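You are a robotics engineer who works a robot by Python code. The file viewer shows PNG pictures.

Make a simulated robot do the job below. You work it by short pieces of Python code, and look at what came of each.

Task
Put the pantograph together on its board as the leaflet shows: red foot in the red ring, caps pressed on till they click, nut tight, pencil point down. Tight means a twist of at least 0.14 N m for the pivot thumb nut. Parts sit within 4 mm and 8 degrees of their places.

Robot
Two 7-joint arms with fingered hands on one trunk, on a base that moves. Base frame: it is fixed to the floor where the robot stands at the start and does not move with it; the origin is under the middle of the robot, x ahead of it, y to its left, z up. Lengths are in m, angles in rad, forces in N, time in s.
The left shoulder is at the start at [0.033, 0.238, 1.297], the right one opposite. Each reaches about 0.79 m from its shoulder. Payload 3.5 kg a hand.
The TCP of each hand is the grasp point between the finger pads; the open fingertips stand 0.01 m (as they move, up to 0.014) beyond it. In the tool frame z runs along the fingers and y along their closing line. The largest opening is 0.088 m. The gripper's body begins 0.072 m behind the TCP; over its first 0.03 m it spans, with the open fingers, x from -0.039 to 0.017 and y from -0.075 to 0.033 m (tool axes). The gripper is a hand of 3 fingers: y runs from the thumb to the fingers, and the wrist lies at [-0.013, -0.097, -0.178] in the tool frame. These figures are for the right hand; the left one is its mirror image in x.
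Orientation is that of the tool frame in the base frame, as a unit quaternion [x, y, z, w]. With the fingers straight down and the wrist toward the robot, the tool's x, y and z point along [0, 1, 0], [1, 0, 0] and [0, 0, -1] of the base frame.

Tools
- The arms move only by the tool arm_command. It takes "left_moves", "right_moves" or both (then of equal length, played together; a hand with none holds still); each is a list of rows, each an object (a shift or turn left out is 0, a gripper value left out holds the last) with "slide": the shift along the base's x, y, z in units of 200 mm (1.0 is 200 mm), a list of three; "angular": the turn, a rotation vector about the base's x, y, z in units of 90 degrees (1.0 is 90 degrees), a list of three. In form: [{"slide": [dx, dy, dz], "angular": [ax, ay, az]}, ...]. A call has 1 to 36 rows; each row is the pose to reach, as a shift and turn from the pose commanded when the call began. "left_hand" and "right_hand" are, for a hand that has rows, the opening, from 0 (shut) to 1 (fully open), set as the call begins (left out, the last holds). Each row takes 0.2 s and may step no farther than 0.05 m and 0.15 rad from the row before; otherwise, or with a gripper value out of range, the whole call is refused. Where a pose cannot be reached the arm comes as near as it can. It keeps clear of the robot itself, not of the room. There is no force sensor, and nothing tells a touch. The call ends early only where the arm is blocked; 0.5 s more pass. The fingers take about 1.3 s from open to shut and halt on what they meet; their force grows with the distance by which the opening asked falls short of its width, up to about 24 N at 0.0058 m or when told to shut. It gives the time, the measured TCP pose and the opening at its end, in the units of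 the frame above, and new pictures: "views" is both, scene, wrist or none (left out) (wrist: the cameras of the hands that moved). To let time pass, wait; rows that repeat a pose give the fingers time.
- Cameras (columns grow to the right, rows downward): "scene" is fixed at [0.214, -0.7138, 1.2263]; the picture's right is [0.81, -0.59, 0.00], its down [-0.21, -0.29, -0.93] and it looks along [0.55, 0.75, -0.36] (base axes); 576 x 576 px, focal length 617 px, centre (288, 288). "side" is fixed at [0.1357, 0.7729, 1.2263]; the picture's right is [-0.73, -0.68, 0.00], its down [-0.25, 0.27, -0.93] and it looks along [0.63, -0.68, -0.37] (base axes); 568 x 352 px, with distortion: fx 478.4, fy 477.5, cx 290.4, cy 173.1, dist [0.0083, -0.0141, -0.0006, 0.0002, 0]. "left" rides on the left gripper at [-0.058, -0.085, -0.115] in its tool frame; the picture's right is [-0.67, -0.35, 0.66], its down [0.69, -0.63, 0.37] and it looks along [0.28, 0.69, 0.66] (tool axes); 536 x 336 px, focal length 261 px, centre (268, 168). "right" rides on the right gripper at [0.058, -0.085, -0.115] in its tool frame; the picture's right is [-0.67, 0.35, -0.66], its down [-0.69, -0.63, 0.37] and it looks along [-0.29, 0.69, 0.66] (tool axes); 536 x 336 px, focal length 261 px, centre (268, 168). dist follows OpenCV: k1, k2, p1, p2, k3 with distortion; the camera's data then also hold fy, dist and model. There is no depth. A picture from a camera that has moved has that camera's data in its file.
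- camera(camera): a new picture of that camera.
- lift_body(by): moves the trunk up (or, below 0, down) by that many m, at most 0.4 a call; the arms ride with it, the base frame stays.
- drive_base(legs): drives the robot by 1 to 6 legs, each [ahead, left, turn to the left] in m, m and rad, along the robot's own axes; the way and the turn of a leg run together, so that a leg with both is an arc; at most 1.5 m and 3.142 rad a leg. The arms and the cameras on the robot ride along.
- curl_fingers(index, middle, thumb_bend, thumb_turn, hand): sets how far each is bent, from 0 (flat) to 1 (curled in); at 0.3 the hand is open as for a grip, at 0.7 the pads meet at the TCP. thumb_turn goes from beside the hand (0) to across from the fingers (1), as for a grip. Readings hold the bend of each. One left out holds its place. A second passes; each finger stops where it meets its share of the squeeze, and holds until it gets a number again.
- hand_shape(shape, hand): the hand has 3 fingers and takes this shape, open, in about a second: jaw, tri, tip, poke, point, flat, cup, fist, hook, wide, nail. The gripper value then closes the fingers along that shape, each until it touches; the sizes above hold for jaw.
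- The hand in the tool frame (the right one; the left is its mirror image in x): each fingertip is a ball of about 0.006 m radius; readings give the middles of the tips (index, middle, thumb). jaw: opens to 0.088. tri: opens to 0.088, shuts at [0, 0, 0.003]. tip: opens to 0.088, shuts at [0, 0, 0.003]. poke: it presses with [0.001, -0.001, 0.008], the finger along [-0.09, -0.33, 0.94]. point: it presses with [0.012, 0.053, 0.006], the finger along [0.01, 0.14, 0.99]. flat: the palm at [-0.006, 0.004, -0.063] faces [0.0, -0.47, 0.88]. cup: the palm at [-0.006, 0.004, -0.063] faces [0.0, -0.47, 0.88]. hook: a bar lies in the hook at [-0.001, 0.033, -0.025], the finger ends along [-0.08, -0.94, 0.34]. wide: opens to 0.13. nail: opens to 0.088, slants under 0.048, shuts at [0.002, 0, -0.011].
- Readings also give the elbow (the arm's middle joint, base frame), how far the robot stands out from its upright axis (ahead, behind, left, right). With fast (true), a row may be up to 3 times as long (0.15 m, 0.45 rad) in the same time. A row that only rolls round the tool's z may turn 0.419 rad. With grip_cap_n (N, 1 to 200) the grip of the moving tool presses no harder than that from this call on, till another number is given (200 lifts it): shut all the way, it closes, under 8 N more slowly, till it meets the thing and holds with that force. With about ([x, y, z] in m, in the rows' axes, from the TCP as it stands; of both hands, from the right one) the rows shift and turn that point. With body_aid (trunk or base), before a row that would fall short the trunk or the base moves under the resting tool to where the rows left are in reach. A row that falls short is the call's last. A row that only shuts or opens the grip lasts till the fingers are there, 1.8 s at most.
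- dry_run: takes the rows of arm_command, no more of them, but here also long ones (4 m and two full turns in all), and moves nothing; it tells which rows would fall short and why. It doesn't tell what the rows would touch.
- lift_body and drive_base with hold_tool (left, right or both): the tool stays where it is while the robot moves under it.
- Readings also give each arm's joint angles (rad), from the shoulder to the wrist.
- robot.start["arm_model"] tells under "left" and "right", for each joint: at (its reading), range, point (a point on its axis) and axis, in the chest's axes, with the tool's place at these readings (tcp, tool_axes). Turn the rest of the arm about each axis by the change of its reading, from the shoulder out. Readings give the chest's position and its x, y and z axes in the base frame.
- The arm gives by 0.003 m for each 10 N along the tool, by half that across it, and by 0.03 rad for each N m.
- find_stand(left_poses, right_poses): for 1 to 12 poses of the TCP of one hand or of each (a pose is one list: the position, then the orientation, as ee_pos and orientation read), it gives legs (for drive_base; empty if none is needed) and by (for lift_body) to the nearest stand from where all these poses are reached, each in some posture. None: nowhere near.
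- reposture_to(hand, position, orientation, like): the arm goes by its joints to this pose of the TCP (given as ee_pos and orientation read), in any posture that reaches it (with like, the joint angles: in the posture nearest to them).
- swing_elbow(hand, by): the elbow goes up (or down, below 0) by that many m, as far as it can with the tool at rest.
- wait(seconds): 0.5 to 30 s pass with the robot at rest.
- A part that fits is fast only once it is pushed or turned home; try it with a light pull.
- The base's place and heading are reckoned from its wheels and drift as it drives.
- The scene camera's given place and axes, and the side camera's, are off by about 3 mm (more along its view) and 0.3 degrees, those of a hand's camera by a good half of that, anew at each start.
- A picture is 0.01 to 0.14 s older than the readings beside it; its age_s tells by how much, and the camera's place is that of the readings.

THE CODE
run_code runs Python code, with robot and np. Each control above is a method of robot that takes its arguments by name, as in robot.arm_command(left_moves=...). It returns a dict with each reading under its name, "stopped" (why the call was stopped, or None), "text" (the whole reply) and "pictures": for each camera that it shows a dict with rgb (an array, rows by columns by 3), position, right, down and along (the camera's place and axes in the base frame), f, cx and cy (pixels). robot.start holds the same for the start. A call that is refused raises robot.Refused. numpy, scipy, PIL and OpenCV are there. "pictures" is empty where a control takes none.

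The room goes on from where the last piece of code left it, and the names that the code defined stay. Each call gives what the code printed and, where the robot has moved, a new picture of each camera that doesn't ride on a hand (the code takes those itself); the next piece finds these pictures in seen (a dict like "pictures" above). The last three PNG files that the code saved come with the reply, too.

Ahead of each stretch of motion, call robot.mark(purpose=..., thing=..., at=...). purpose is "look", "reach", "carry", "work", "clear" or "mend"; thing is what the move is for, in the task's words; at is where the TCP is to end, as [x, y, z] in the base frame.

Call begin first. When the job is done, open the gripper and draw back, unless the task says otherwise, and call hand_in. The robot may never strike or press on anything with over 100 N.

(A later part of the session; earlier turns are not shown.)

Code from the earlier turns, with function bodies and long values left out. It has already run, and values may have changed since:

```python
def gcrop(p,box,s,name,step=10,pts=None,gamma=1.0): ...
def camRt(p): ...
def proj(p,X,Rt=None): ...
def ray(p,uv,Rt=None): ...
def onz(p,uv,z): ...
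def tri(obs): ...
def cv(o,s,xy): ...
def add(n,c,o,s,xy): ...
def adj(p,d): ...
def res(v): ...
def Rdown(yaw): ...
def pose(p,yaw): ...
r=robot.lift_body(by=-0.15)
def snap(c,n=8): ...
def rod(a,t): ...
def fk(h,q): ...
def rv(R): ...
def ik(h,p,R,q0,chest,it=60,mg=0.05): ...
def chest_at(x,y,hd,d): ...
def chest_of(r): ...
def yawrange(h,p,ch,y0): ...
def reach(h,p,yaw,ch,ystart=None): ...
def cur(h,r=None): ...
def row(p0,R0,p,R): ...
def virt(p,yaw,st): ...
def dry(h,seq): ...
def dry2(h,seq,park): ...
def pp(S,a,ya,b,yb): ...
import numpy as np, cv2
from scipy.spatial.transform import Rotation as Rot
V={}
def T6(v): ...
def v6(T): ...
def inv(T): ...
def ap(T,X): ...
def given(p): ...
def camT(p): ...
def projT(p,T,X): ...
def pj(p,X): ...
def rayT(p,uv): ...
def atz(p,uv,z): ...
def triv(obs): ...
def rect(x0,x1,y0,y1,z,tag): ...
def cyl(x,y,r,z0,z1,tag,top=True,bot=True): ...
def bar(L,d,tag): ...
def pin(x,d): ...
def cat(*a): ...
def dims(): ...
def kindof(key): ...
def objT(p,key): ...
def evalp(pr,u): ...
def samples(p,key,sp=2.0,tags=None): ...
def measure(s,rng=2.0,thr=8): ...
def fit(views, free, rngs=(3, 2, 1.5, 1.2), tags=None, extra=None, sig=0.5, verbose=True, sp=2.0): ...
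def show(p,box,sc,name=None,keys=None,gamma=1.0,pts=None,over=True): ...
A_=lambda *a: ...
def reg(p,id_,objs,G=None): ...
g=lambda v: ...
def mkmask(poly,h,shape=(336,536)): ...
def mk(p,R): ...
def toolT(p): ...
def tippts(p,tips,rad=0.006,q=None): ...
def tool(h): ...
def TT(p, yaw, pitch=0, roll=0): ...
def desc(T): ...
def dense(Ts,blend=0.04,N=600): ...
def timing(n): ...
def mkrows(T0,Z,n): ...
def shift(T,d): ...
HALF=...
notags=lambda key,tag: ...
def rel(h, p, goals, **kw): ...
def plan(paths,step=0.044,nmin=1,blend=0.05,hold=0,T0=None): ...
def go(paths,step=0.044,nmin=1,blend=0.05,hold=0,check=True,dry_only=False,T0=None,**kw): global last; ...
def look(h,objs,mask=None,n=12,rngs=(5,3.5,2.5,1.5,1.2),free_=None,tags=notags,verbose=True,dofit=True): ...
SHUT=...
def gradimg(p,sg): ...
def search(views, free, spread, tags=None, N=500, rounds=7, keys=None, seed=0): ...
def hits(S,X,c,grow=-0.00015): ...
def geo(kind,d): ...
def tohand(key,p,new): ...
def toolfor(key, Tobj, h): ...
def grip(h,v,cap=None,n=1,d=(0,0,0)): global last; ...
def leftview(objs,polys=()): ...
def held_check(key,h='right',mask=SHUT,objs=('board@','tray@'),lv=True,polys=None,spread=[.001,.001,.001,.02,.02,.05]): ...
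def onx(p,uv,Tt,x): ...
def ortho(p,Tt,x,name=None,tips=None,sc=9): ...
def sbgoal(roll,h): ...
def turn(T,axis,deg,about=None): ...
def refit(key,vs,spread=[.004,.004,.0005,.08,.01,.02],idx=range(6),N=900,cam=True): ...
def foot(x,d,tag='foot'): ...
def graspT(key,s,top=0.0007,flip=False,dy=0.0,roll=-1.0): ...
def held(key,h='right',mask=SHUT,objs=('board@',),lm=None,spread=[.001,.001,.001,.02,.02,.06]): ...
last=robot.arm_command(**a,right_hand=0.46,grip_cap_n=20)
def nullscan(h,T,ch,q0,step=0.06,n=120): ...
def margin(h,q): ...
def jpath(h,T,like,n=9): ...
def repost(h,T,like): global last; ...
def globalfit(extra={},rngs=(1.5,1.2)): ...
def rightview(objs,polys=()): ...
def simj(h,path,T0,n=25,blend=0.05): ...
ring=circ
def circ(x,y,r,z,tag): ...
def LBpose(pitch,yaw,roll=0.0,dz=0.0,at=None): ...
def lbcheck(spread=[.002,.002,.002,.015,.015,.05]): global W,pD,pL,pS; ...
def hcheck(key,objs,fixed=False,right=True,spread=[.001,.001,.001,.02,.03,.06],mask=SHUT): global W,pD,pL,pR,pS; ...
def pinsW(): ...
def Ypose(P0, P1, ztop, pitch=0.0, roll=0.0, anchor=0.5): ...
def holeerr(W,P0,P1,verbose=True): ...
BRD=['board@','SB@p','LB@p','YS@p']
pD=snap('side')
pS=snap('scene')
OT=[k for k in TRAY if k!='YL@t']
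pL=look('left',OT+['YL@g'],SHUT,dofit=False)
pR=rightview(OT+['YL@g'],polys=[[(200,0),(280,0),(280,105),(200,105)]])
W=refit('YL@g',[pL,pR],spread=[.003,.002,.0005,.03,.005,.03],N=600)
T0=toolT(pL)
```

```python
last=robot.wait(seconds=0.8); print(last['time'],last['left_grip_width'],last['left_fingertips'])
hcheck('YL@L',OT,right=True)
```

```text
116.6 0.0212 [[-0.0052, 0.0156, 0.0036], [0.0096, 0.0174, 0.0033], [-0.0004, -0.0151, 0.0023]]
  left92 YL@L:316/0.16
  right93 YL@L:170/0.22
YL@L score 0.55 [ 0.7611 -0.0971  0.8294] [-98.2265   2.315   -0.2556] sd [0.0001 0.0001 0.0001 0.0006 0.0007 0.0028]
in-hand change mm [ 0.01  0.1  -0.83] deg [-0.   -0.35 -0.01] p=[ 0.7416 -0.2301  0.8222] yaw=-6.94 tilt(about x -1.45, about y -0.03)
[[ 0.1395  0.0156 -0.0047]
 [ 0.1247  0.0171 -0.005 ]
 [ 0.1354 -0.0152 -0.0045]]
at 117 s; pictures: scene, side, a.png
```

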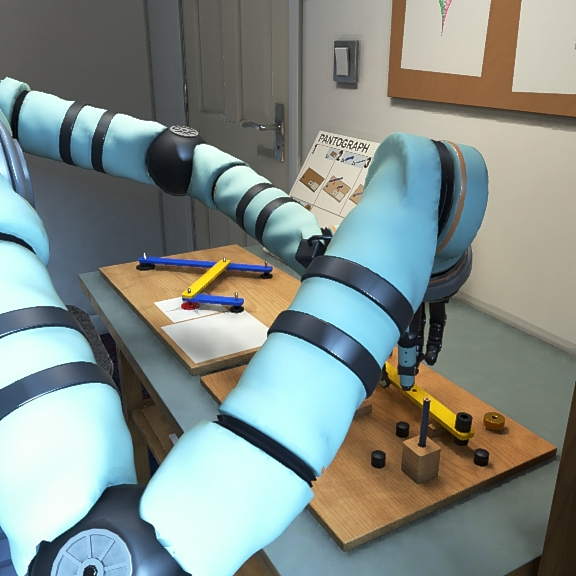

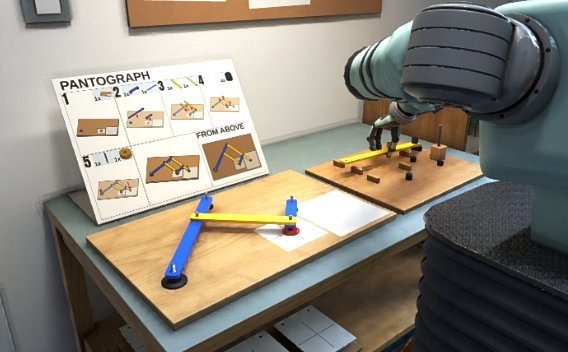

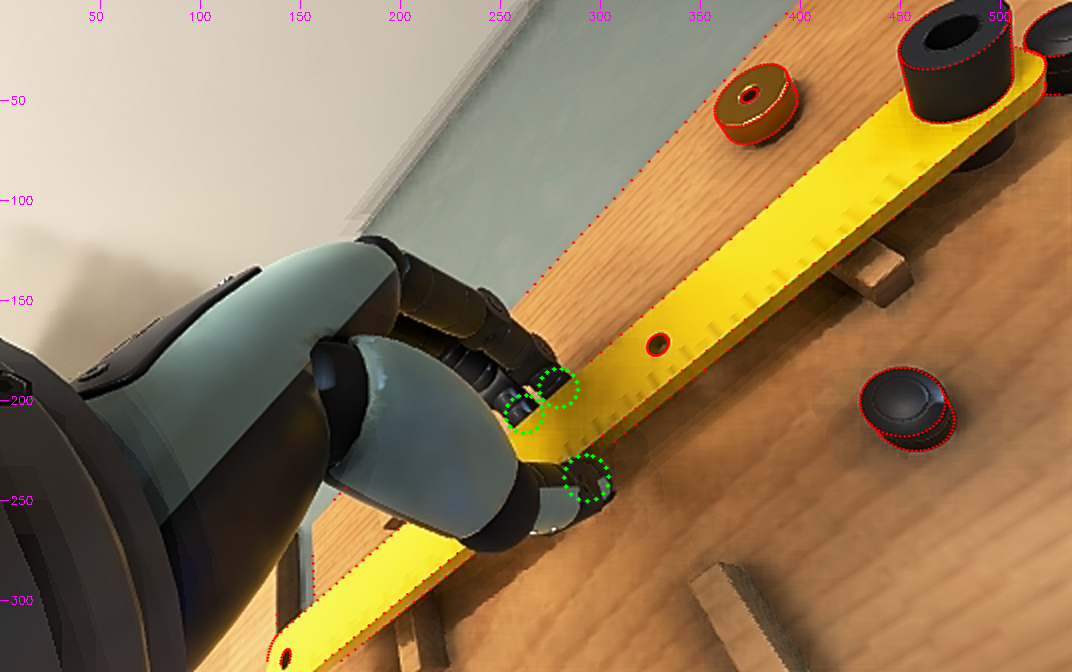

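```python
pA,pB,pT,pC=pinsW()
Th=toolfor('YL@L',Ypose(pB,pC,0.8127+0.0059+0.030,pitch=-1.2,anchor=0.0),'left'); print(desc(Th))
T0=toolT(pL)
path=[shift(T0,[0.004,0.012,0.05]),turn(shift(T0,[0.016,0.17,0.065]),[0,0,1],-17),turn(shift(Th,[0.002,-0.035,0.025]),[0,0,1],4),Th]
go({'left':path},T0={'left':T0},step=0.034)
print(last['left_joint angles'],[l for l in last['text'].split('\n') if 'reach' in l])
hcheck('YL@L',BRD,fixed=True,right=False,spread=[.004,.003,.006,.03,.06,.06])
holeerr(W,pB,pC)
show(pS,(170,230,290,330),8,'b.png'); show(pD,(180,160,350,250),6,'c.png')
```

```text
p=[0.7523 0.1564 0.8496] yaw=-49.96 tilt(about x -1.62, about y -3.55)
left p=[0.7486 0.1586 0.8505] yaw=-49.97 tilt(about x -1.47, about y -3.58) | err mm [-3.64  2.26  0.92] mrad [ 1.6  2.1 -0.3] | ee-cam [ 1.5 -2.3 -0.8] w 0.0194 elbow [0.5728, 0.4776, 1.1505] tips [[-0.0049, 0.0154, 0.0029], [0.0101, 0.016, 0.0035], [-0.0004, -0.0151, 0.0023]]
t 120.7 chest [0.271, 0.0297, 1.1361] base [0.2533, 0.0376, -0.162]
[1.332, 1.368, -1.541, 2.053, 1.269, -0.56, 0.672] []
  left94 YL@L:317/0.14
  scene YL@L:160/0.22
  side YL@L:150/0.21
YL@L score 0.54 [0.8544 0.2403 0.851 ] [-141.2604    0.1422   -0.4201] sd [0.0001 0.     0.0001 0.0005 0.0005 0.0027]
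in-hand change mm [ 0.07 -0.25  2.53] deg [-0.01  1.45 -0.29] p=[0.7493 0.1563 0.8497] yaw=-49.90 tilt(about x -1.49, about y -3.66)
[[ 0.1392  0.0153 -0.003 ]
 [ 0.1243  0.0156 -0.0046]
 [ 0.1354 -0.0153 -0.0037]]
hole-pin (along,lateral,bottom above blue top) mm
 [[ 2.25 -2.   32.35]
 [ 2.46 -1.77 31.77]]
at 121 s; pictures: scene, side, a.png, b.png, c.png
```

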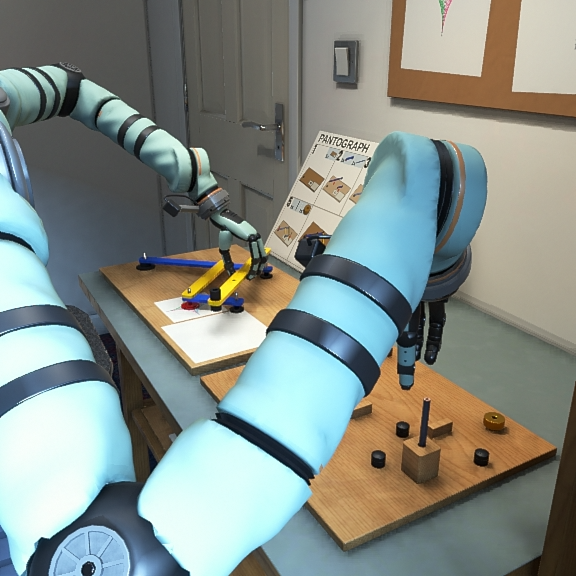

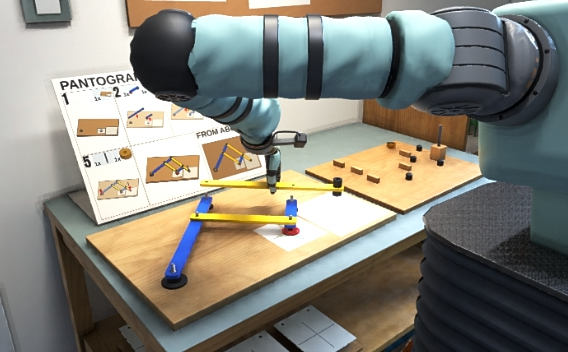

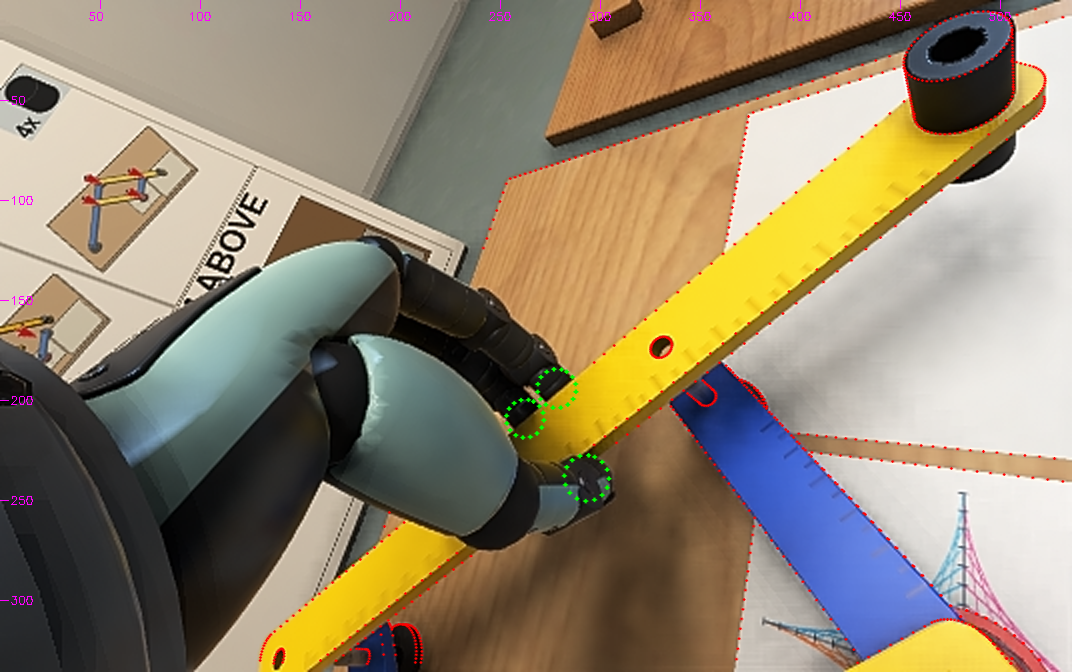

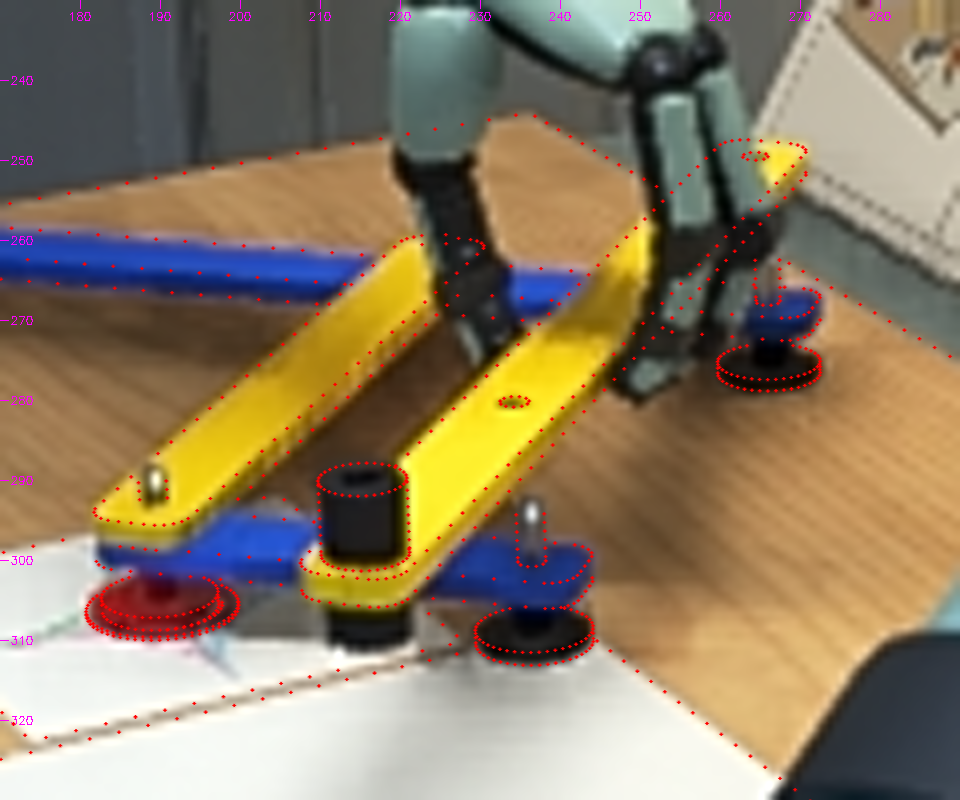

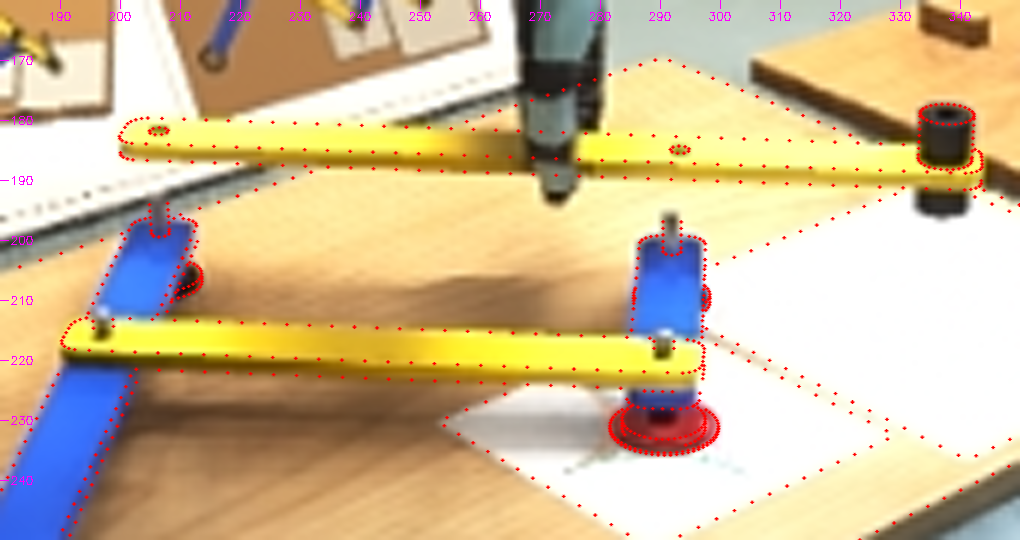

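```python
old={k:V[k].copy() for k in ('LB@p','SB@p','YL@L')}
G,SD=fit([pL,pS,pD],{'n_'+pL['id']:None,'LB@p':[0,1,3],'SB@p':[0,1,3],'YL@L':None},rngs=(2,1.5,1.2),tags=notags)
for k in old: print(k,V[k]-old[k],SD[k])
W=objT(pL,'YL@L'); pA,pB,pT,pC=pinsW(); holeerr(W,pB,pC); print(pB,pC,np.linalg.norm((pB-pC)[:2]))
pts=[pj(pL,x) for x in ring(ap(W,[0,0,0]),0.0032,12)+ring(pB+[0,0,0.0001],0.003,12)+ring(pB+[0,0,0.014],0.0015,8)]
show(pL,(125,296,215,336),12,'a.png',over=False,pts=pts,gamma=0.6)
pts=[pj(pL,x) for x in ring(ap(W,[V['d_a'][0],0,0]),0.0032,16)+ring(pC+[0,0,0.0001],0.003,12)+ring(pC+[0,0,0.014],0.0015,10)]
show(pL,(315,160,385,215),14,'b.png',over=False,pts=pts,gamma=0.6)
```

```text
left94 board@:142/0.09 SB@p:116/0.11 LB@p:49/0.17 YS@p:28/0.36 YL@L:318/0.14
  scene board@:324/0.13 SB@p:118/0.24 LB@p:128/0.28 YS@p:66/0.20 YL@L:159/0.22
  side board@:354/0.20 SB@p:91/0.32 LB@p:137/0.27 YS@p:74/0.20 YL@L:151/0.22
LB@p [ 0.0002 -0.      0.     -0.0012  0.      0.    ] [0.0002 0.0002 0.     0.0009 0.     0.    ]
SB@p [ 0.0001  0.      0.     -0.0016  0.      0.    ] [0.0001 0.0001 0.     0.0012 0.     0.    ]
YL@L [-0.      0.      0.     -0.     -0.0001 -0.0004] [0.0001 0.0001 0.0001 0.0005 0.0006 0.0027]
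hole-pin (along,lateral,bottom above blue top) mm
 [[ 2.05 -2.03 32.19]
 [ 2.38 -1.78 31.67]]
[0.8574 0.2399 0.8127] [0.7226 0.1323 0.8129] 0.17246228525832624
at 121 s; pictures: a.png, b.png
```

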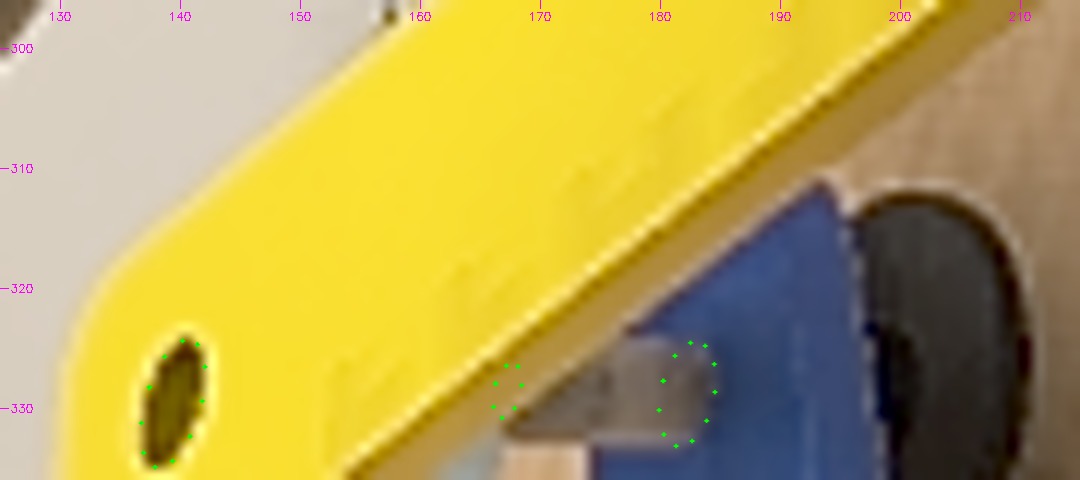

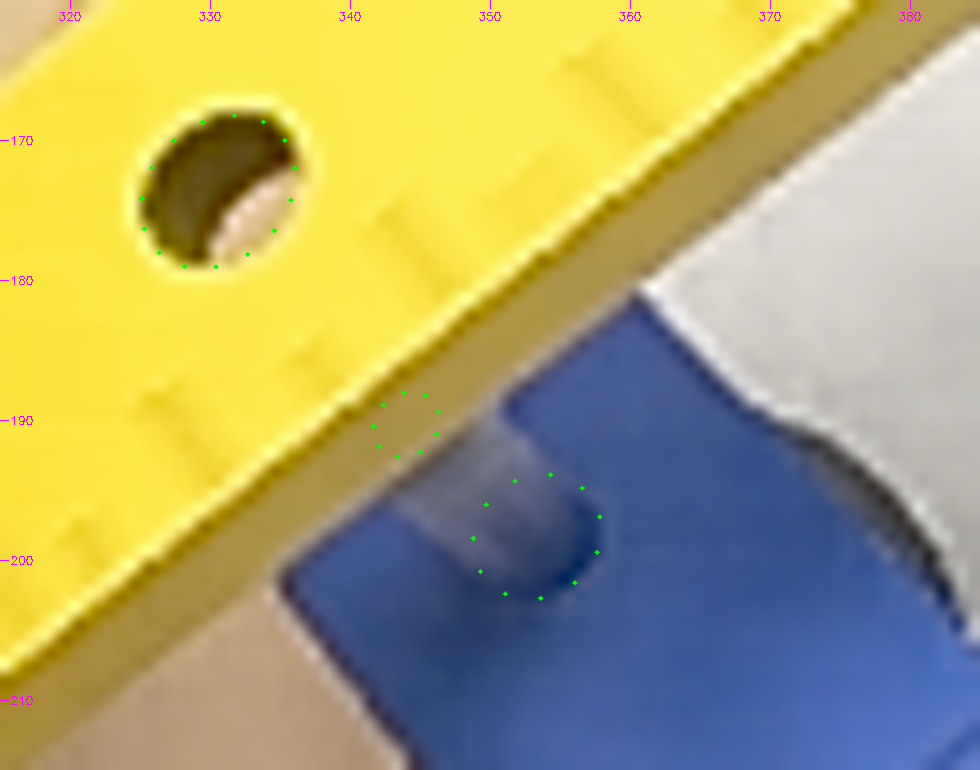

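```python
T0=toolT(pL)
T1=toolfor('YL@L',Ypose(pB,pC,0.8127+0.0059+0.017,pitch=-1.0,anchor=0.0),'left'); print(desc(T1))
go({'left':[T1]},T0={'left':T0},nmin=5)
hcheck('YL@L',BRD,fixed=True,right=False,spread=[.001,.001,.002,.01,.02,.04])
holeerr(W,pB,pC);
```

```text
p=[0.7522 0.1562 0.837 ] yaw=-49.98 tilt(about x -1.90, about y -4.81)
left p=[0.7536 0.1569 0.839 ] yaw=-50.46 tilt(about x -1.93, about y -4.56) | err mm [1.39 0.64 2.03] mrad [ 2.4 -3.7 -8.2] | ee-cam [ 1.9 -0.4 -0.8] w 0.0193 elbow [0.5722, 0.4745, 1.1448] tips [[-0.0049, 0.0154, 0.0029], [0.0101, 0.016, 0.0035], [-0.0004, -0.0151, 0.0023]]
t 122.1 chest [0.2711, 0.0296, 1.1361] base [0.2533, 0.0376, -0.162]
  left95 YL@L:321/0.17
  scene YL@L:150/0.23
  side YL@L:145/0.19
YL@L score 0.54 [0.8602 0.2385 0.8372] [-141.8237   -0.7391    0.1248] sd [0.0001 0.0001 0.0001 0.0005 0.0006 0.0027]
in-hand change mm [-0.09 -0.05  0.21] deg [0.02 0.06 0.01] p=[0.7544 0.1555 0.8379] yaw=-50.45 tilt(about x -2.03, about y -4.60)
[[ 0.1392  0.0154 -0.0031]
 [ 0.1243  0.0157 -0.0047]
 [ 0.1354 -0.0152 -0.0038]]
hole-pin (along,lateral,bottom above blue top) mm
 [[-1.26  2.92 18.59]
 [-0.95  1.57 20.67]]
at 122 s; pictures: scene, side, a.png
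```

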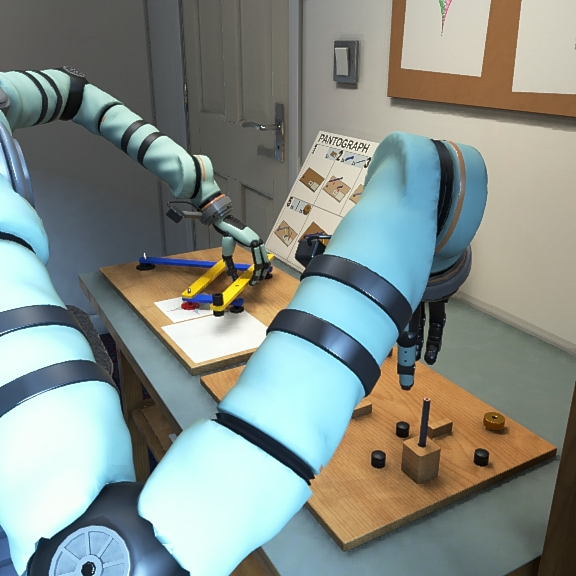

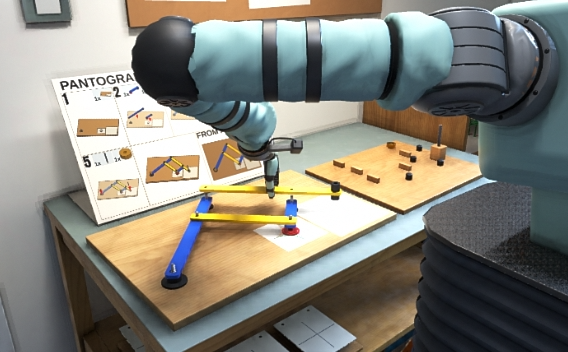

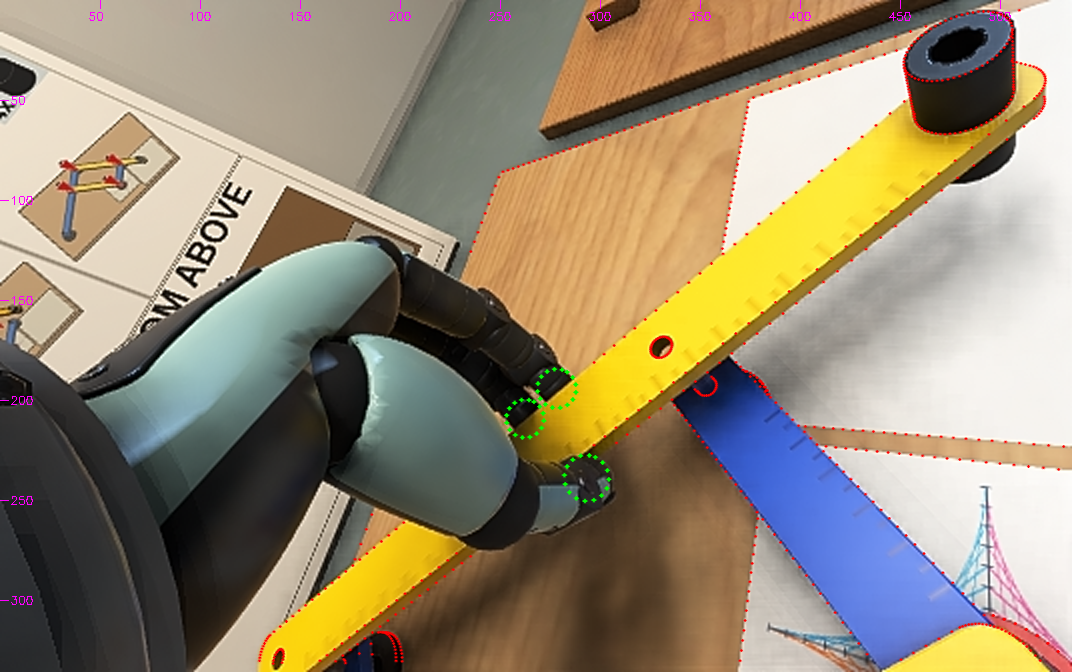

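```python
def blendT(Ta,Tb,g):
    return mk(Ta[:3,3]+g*(Tb[:3,3]-Ta[:3,3]),Rot.from_rotvec(g*rv(Tb[:3,:3]@Ta[:3,:3].T)).as_matrix()@Ta[:3,:3])
T0=toolT(pL)
Tc=toolfor('YL@L',Ypose(pB,pC,0.8127+0.0059+0.0186,pitch=-1.0,anchor=0.0),'left')
Tc=blendT(T0,Tc,0.72)
go({'left':[shift(Tc,[0,0,-0.002]),shift(Tc,[0,0,-0.0055])]},T0={'left':T0},nmin=5,blend=0.001)
hcheck('YL@L',BRD,fixed=True,right=False,spread=[.001,.001,.003,.01,.02,.04])
holeerr(W,pB,pC);
```

```text
left p=[0.7518 0.1565 0.8341] yaw=-49.95 tilt(about x -2.02, about y -5.09) | err mm [-1.06  0.43  1.26] mrad [-4.5  3.1  2.9] | ee-cam [ 0.6 -1.1 -1.2] w 0.0205 elbow [0.5775, 0.4726, 1.1419] tips [[-0.0049, 0.0154, 0.0029], [0.0101, 0.016, 0.0035], [0.0009, -0.015, 0.0022]]
t 123.6 chest [0.271, 0.0297, 1.1361] base [0.2533, 0.0376, -0.162]
  left96 YL@L:331/0.18
  scene YL@L:159/0.23
  side YL@L:145/0.23
YL@L score 0.55 [0.8578 0.2387 0.8322] [-141.7706   -0.7653   -0.7224] sd [0.0001 0.0001 0.0001 0.0005 0.0005 0.0028]
in-hand change mm [ 1.23 -0.1   1.28] deg [-0.45  0.44 -0.99] p=[0.7519 0.1558 0.8327] yaw=-49.95 tilt(about x -2.12, about y -5.09)
[[ 0.1391  0.0153 -0.0031]
 [ 0.1242  0.0155 -0.0048]
 [ 0.1343 -0.0152 -0.0043]]
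hole-pin (along,lateral,bottom above blue top) mm
 [[ 0.46  1.17 13.6 ]
 [ 0.77 -0.02 15.75]]
at 124 s; pictures: scene, side, a.png
```

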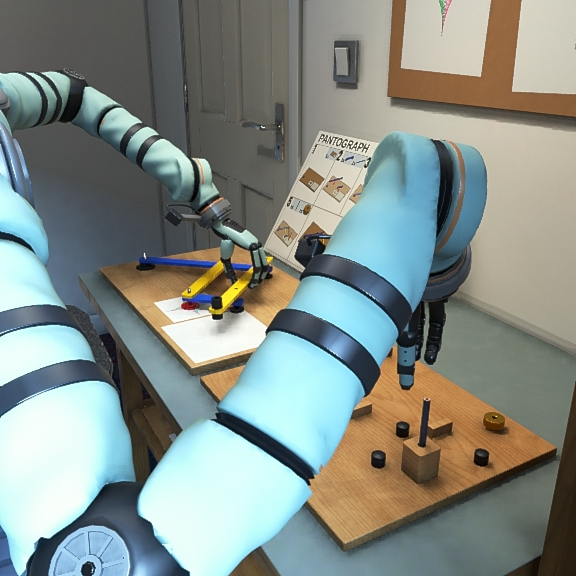

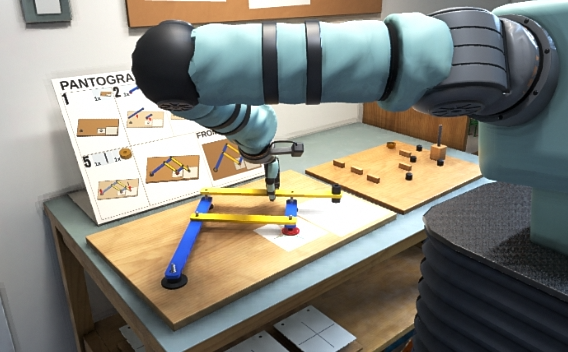

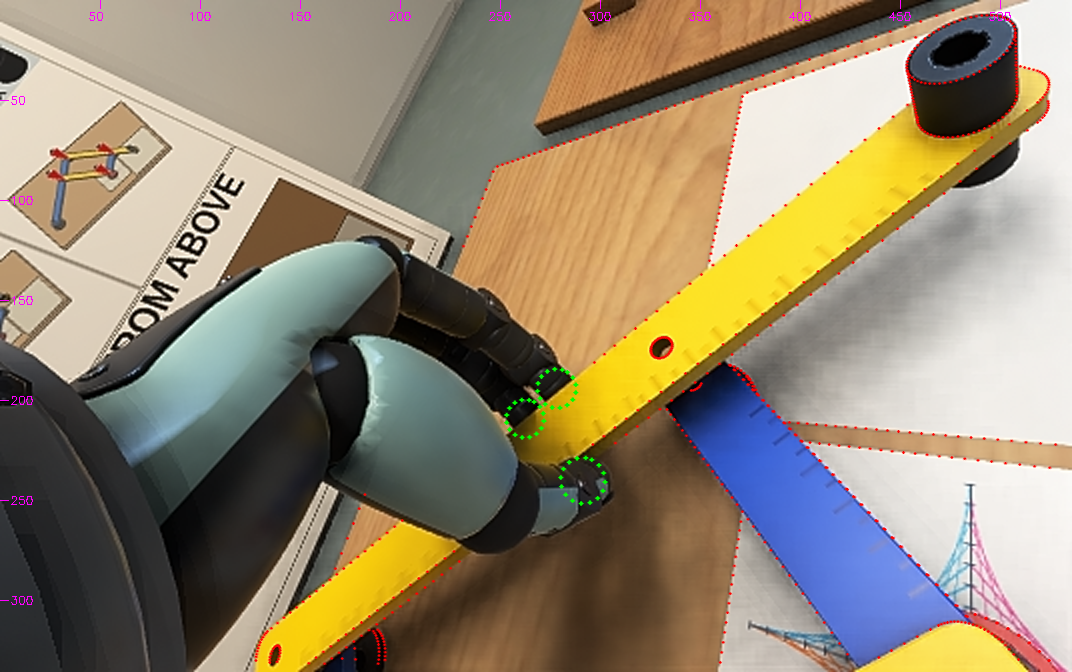

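```python
robot.mark(purpose='work',thing='long yellow bar',at=[0.752,0.156,0.822])
T0=toolT(pL); cC=ap(W,[V['d_a'][0],0,-0.003]); bx=W[:3,0].copy(); by=W[:3,1].copy()
p1=shift(turn(turn(T0,[0,0,1],0.5,about=cC),by,-0.5,about=cC),-bx*0.0003)
p2=shift(turn(turn(T0,[0,0,1],0.55,about=cC),by,-1.6,about=cC),-bx*0.0004+[0,0,-0.0005])
go({'left':[p1,p2]},T0={'left':T0},nmin=4,blend=0.0005)
hcheck('YL@L',BRD,fixed=True,right=False,spread=[.002,.001,.004,.015,.03,.04])
holeerr(W,pB,pC);
```

```text
left p=[0.7511 0.1569 0.8312] yaw=-49.43 tilt(about x -1.78, about y -6.66) | err mm [-0.89  0.57  0.15] mrad [ 4.   2.7 -2. ] | ee-cam [ 0.8  0.4 -0.1] w 0.0205 elbow [0.5775, 0.4726, 1.1419] tips [[-0.0049, 0.0154, 0.0029], [0.0101, 0.016, 0.0035], [0.0009, -0.015, 0.0022]]
t 124.6 chest [0.271, 0.0297, 1.1361] base [0.2533, 0.0376, -0.162]
  left97 YL@L:320/0.20
  scene YL@L:153/0.20
  side YL@L:137/0.24
YL@L score 0.56 [0.8572 0.2401 0.8272] [-141.6125   -2.0803   -0.8654] sd [0.0001 0.0001 0.0001 0.0005 0.0006 0.0029]
in-hand change mm [0.76 0.01 0.72] deg [-0.35  0.27  0.05] p=[0.7516 0.1568 0.8307] yaw=-49.40 tilt(about x -1.84, about y -6.68)
[[ 0.1392  0.0154 -0.0031]
 [ 0.1242  0.0155 -0.0049]
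 [ 0.1345 -0.0152 -0.0044]]
hole-pin (along,lateral,bottom above blue top) mm
 [[ 0.19 -0.29  8.57]
 [ 0.41 -1.   14.69]]
at 125 s; pictures: scene, side, a.png
```

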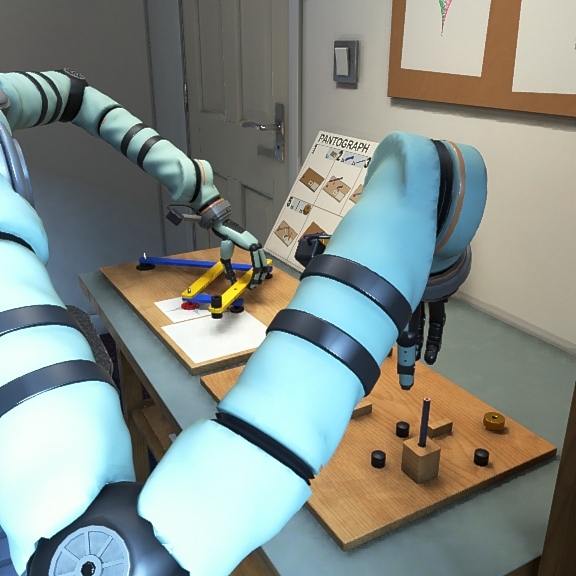

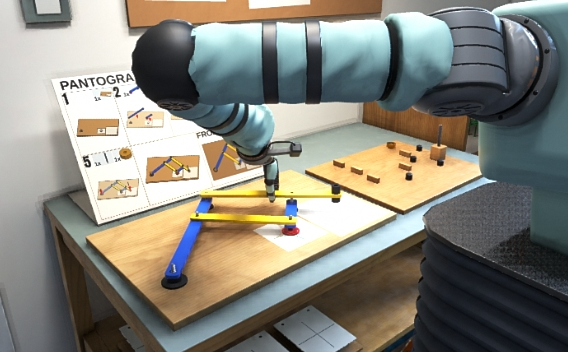

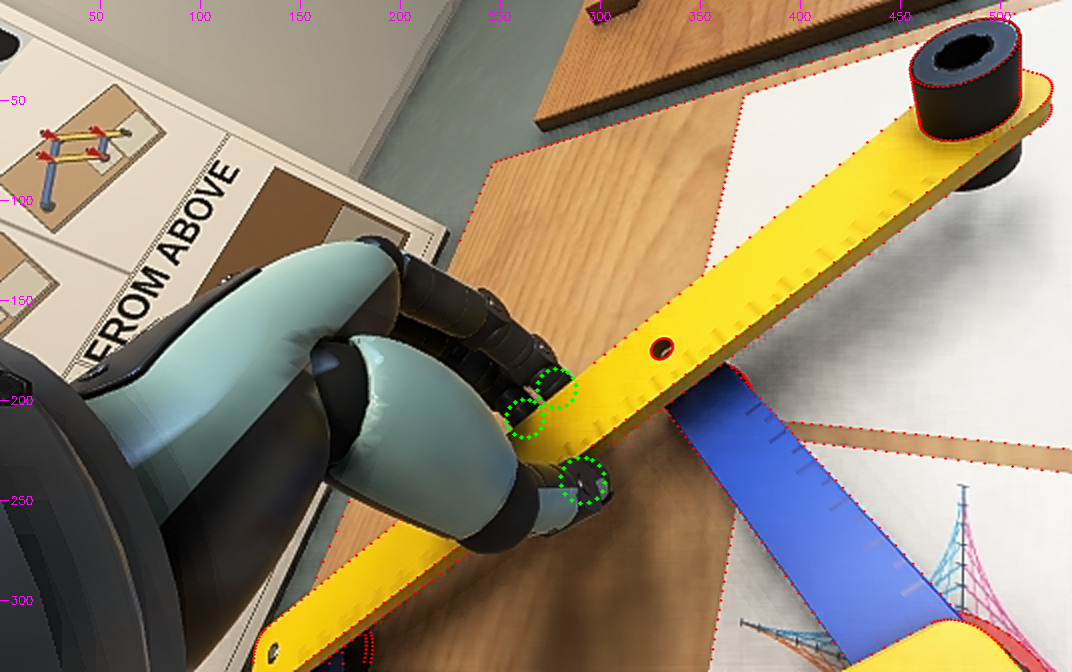

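```python
T0=toolT(pL); cB=ap(W,[0,0,-0.003]); bx=W[:3,0].copy(); by=W[:3,1].copy()
p1=shift(T0,by*0.0005-bx*0.0001+[0,0,-0.0008])
p2=shift(turn(p1,by,1.3,about=cB),[0,0,-0.0025])
go({'left':[p1,p2]},T0={'left':T0},nmin=5,blend=0.0005)
hcheck('YL@L',BRD,fixed=True,right=False,spread=[.002,.001,.006,.015,.04,.04])
holeerr(W,pB,pC);
```

```text
left p=[0.7538 0.1575 0.8246] yaw=-49.44 tilt(about x -1.81, about y -5.22) | err mm [1.99 1.1  0.24] mrad [ 2.9 -1.3  0.5] | ee-cam [-0.1 -0.1  1.5] w 0.0205 elbow [0.5764, 0.473, 1.1355] tips [[-0.0049, 0.0154, 0.0029], [0.0101, 0.016, 0.0035], [0.0009, -0.015, 0.0022]]
t 125.8 chest [0.271, 0.0297, 1.1361] base [0.2533, 0.0376, -0.162]
  left98 YL@L:291/0.16
  scene YL@L:142/0.23
  side YL@L:132/0.23
YL@L score 0.56 [0.8583 0.2399 0.8243] [-141.5573   -1.0182   -1.0623] sd [0.0001 0.0001 0.0001 0.0005 0.0007 0.0027]
in-hand change mm [-0.13  0.23 -0.63] deg [ 0.04 -0.3  -0.14] p=[0.7525 0.1563 0.8252] yaw=-49.42 tilt(about x -1.83, about y -5.32)
[[ 0.1393  0.0155 -0.0032]
 [ 0.1244  0.0156 -0.0049]
 [ 0.1346 -0.0151 -0.0045]]
hole-pin (along,lateral,bottom above blue top) mm
 [[-0.58  0.52  5.68]
 [-0.29 -0.02  8.6 ]]
at 126 s; pictures: scene, side, a.png
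```

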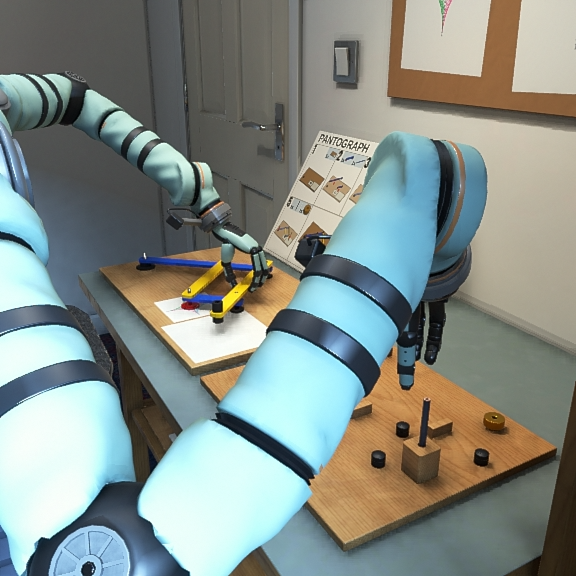

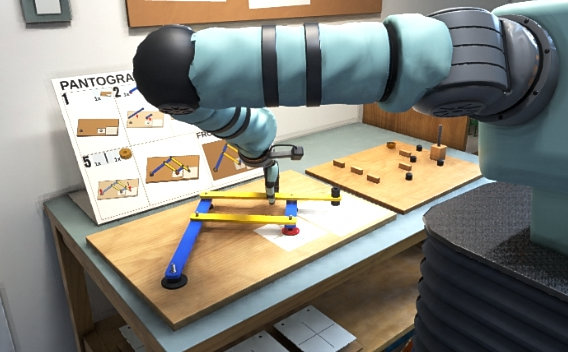

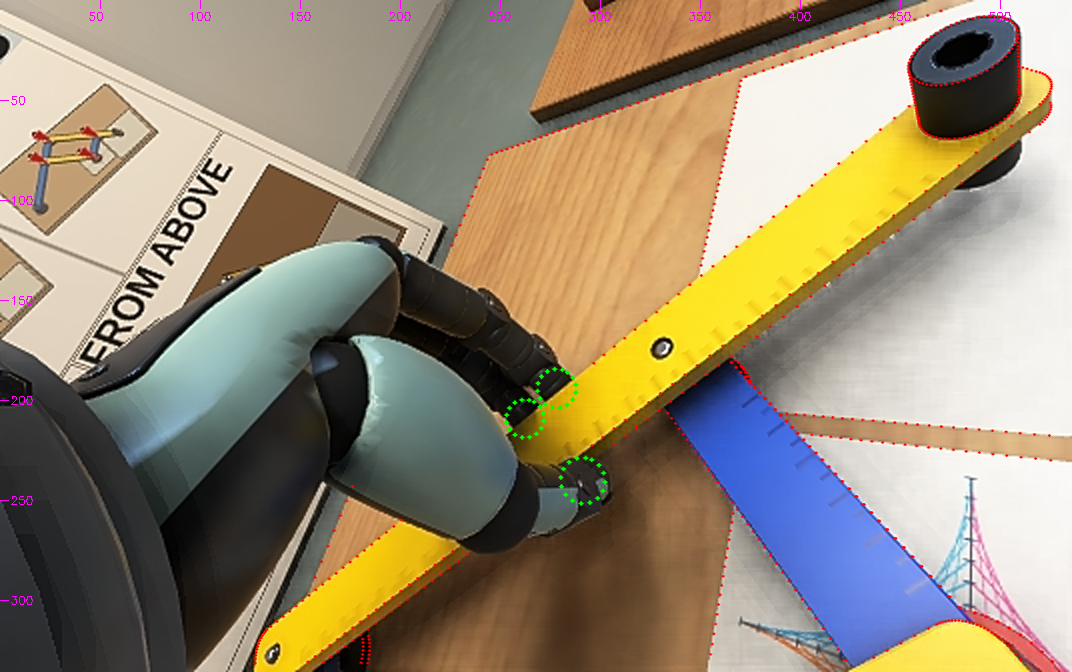

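```python
T0=toolT(pL); cB=ap(W,[0,0,-0.003]); bx=W[:3,0].copy(); by=W[:3,1].copy()
p2=shift(turn(T0,by,0.9,about=cB),bx*0.0003+[0,0,-0.0058])
go({'left':[p2]},T0={'left':T0},nmin=4)
robot.mark(purpose='clear',thing='long yellow bar',at=[0.752,0.156,0.87])
grip('left',0.40,cap=20)
V['YL@p']=v6(W); V['YL@p'][2]=0.8187; V['YL@p'][4:]=0
BRD=['board@','SB@p','LB@p','YS@p','YL@p']
pL=look('left',BRD,HALF,dofit=False); pS=snap('scene'); pD=snap('side')
for p in (pS,pD): reg(p,None,BRD)
W=refit('YL@p',[pL,pS,pD],spread=[.001,.001,.002,.01,.02,.02],N=400)
old={k:V[k].copy() for k in ('LB@p','SB@p','YS@p')}
G,SD=fit([pL,pS,pD],{'n_'+pL['id']:None,'LB@p':[0,1,3],'SB@p':[0,1,3],'YS@p':[0,1,3],'YL@p':None},rngs=(2,1.5,1.2),tags=notags)
for k in old: print(k,V[k]-old[k],SD[k])
W=T6(V['YL@p']); pA,pB,pT,pC=pinsW(); holeerr(W,pB,pC); holeerr(T6(V['YS@p']),pA,pT); print(desc(toolT(pL)),V['YL@p'])
show(pL,(0,0,536,336),2,'a.png'); show(pS,(170,230,290,330),8,'b.png'); show(pD,(160,170,350,290),5,'c.png')
```

```text
left p=[0.7534 0.1568 0.8176] yaw=-49.56 tilt(about x -1.90, about y -4.27) | err mm [1.12 0.7  0.27] mrad [ 1.2 -2.4 -1.6] | ee-cam [-1.2  0.2  0.4] w 0.0205 elbow [0.5783, 0.4709, 1.1286] tips [[-0.0049, 0.0154, 0.0029], [0.0101, 0.016, 0.0035], [0.0, -0.015, 0.0018]]
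t 127.0 chest [0.2708, 0.0296, 1.1361] base [0.2533, 0.0376, -0.162]
grip left 0.0349 [[-0.0048, 0.0233, 0.0042], [0.0087, 0.0243, 0.0032], [-0.0004, -0.0247, 0.0018]] None t 128.2
  left99 YL@p:288/0.16
  scene YL@p:138/0.22
  side YL@p:125/0.26
YL@p score 0.56 [0.8575 0.2403 0.8185] [-141.2513   -0.1594   -0.8199] sd [0.0001 0.0001 0.0002 0.0006 0.0008 0.0027]
  left99 board@:157/0.13 SB@p:92/0.11 LB@p:9/0.10 YS@p:30/0.20 YL@p:288/0.15
  scene board@:314/0.14 SB@p:88/0.23 LB@p:98/0.32 YS@p:58/0.21 YL@p:139/0.22
  side board@:358/0.20 SB@p:69/0.30 LB@p:116/0.27 YS@p:74/0.22 YL@p:125/0.24
LB@p [-0.0001  0.0001  0.      0.0007  0.      0.    ] [0.0002 0.0002 0.     0.0012 0.     0.    ]
SB@p [ 0.0002 -0.0001  0.     -0.001   0.      0.    ] [0.0001 0.0001 0.     0.0012 0.     0.    ]
YS@p [ 0.0002  0.0001  0.     -0.0011  0.      0.    ] [0.0002 0.0003 0.     0.0021 0.     0.    ]
hole-pin (along,lateral,bottom above blue top) mm
 [[-0.24 -0.2  -0.19]
 [-0.01 -0.19  0.14]]
hole-pin (along,lateral,bottom above blue top) mm
 [[-0.06 -0.18  0.28]
 [ 0.07 -0.46  0.13]]
p=[0.7525 0.1563 0.8168] yaw=-49.50 tilt(about x -1.96, about y -4.30) [ 0.8575  0.2404  0.8184 -2.4652 -0.0028 -0.0151]
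at 128 s; pictures: scene, side, a.png, b.png, c.png
```

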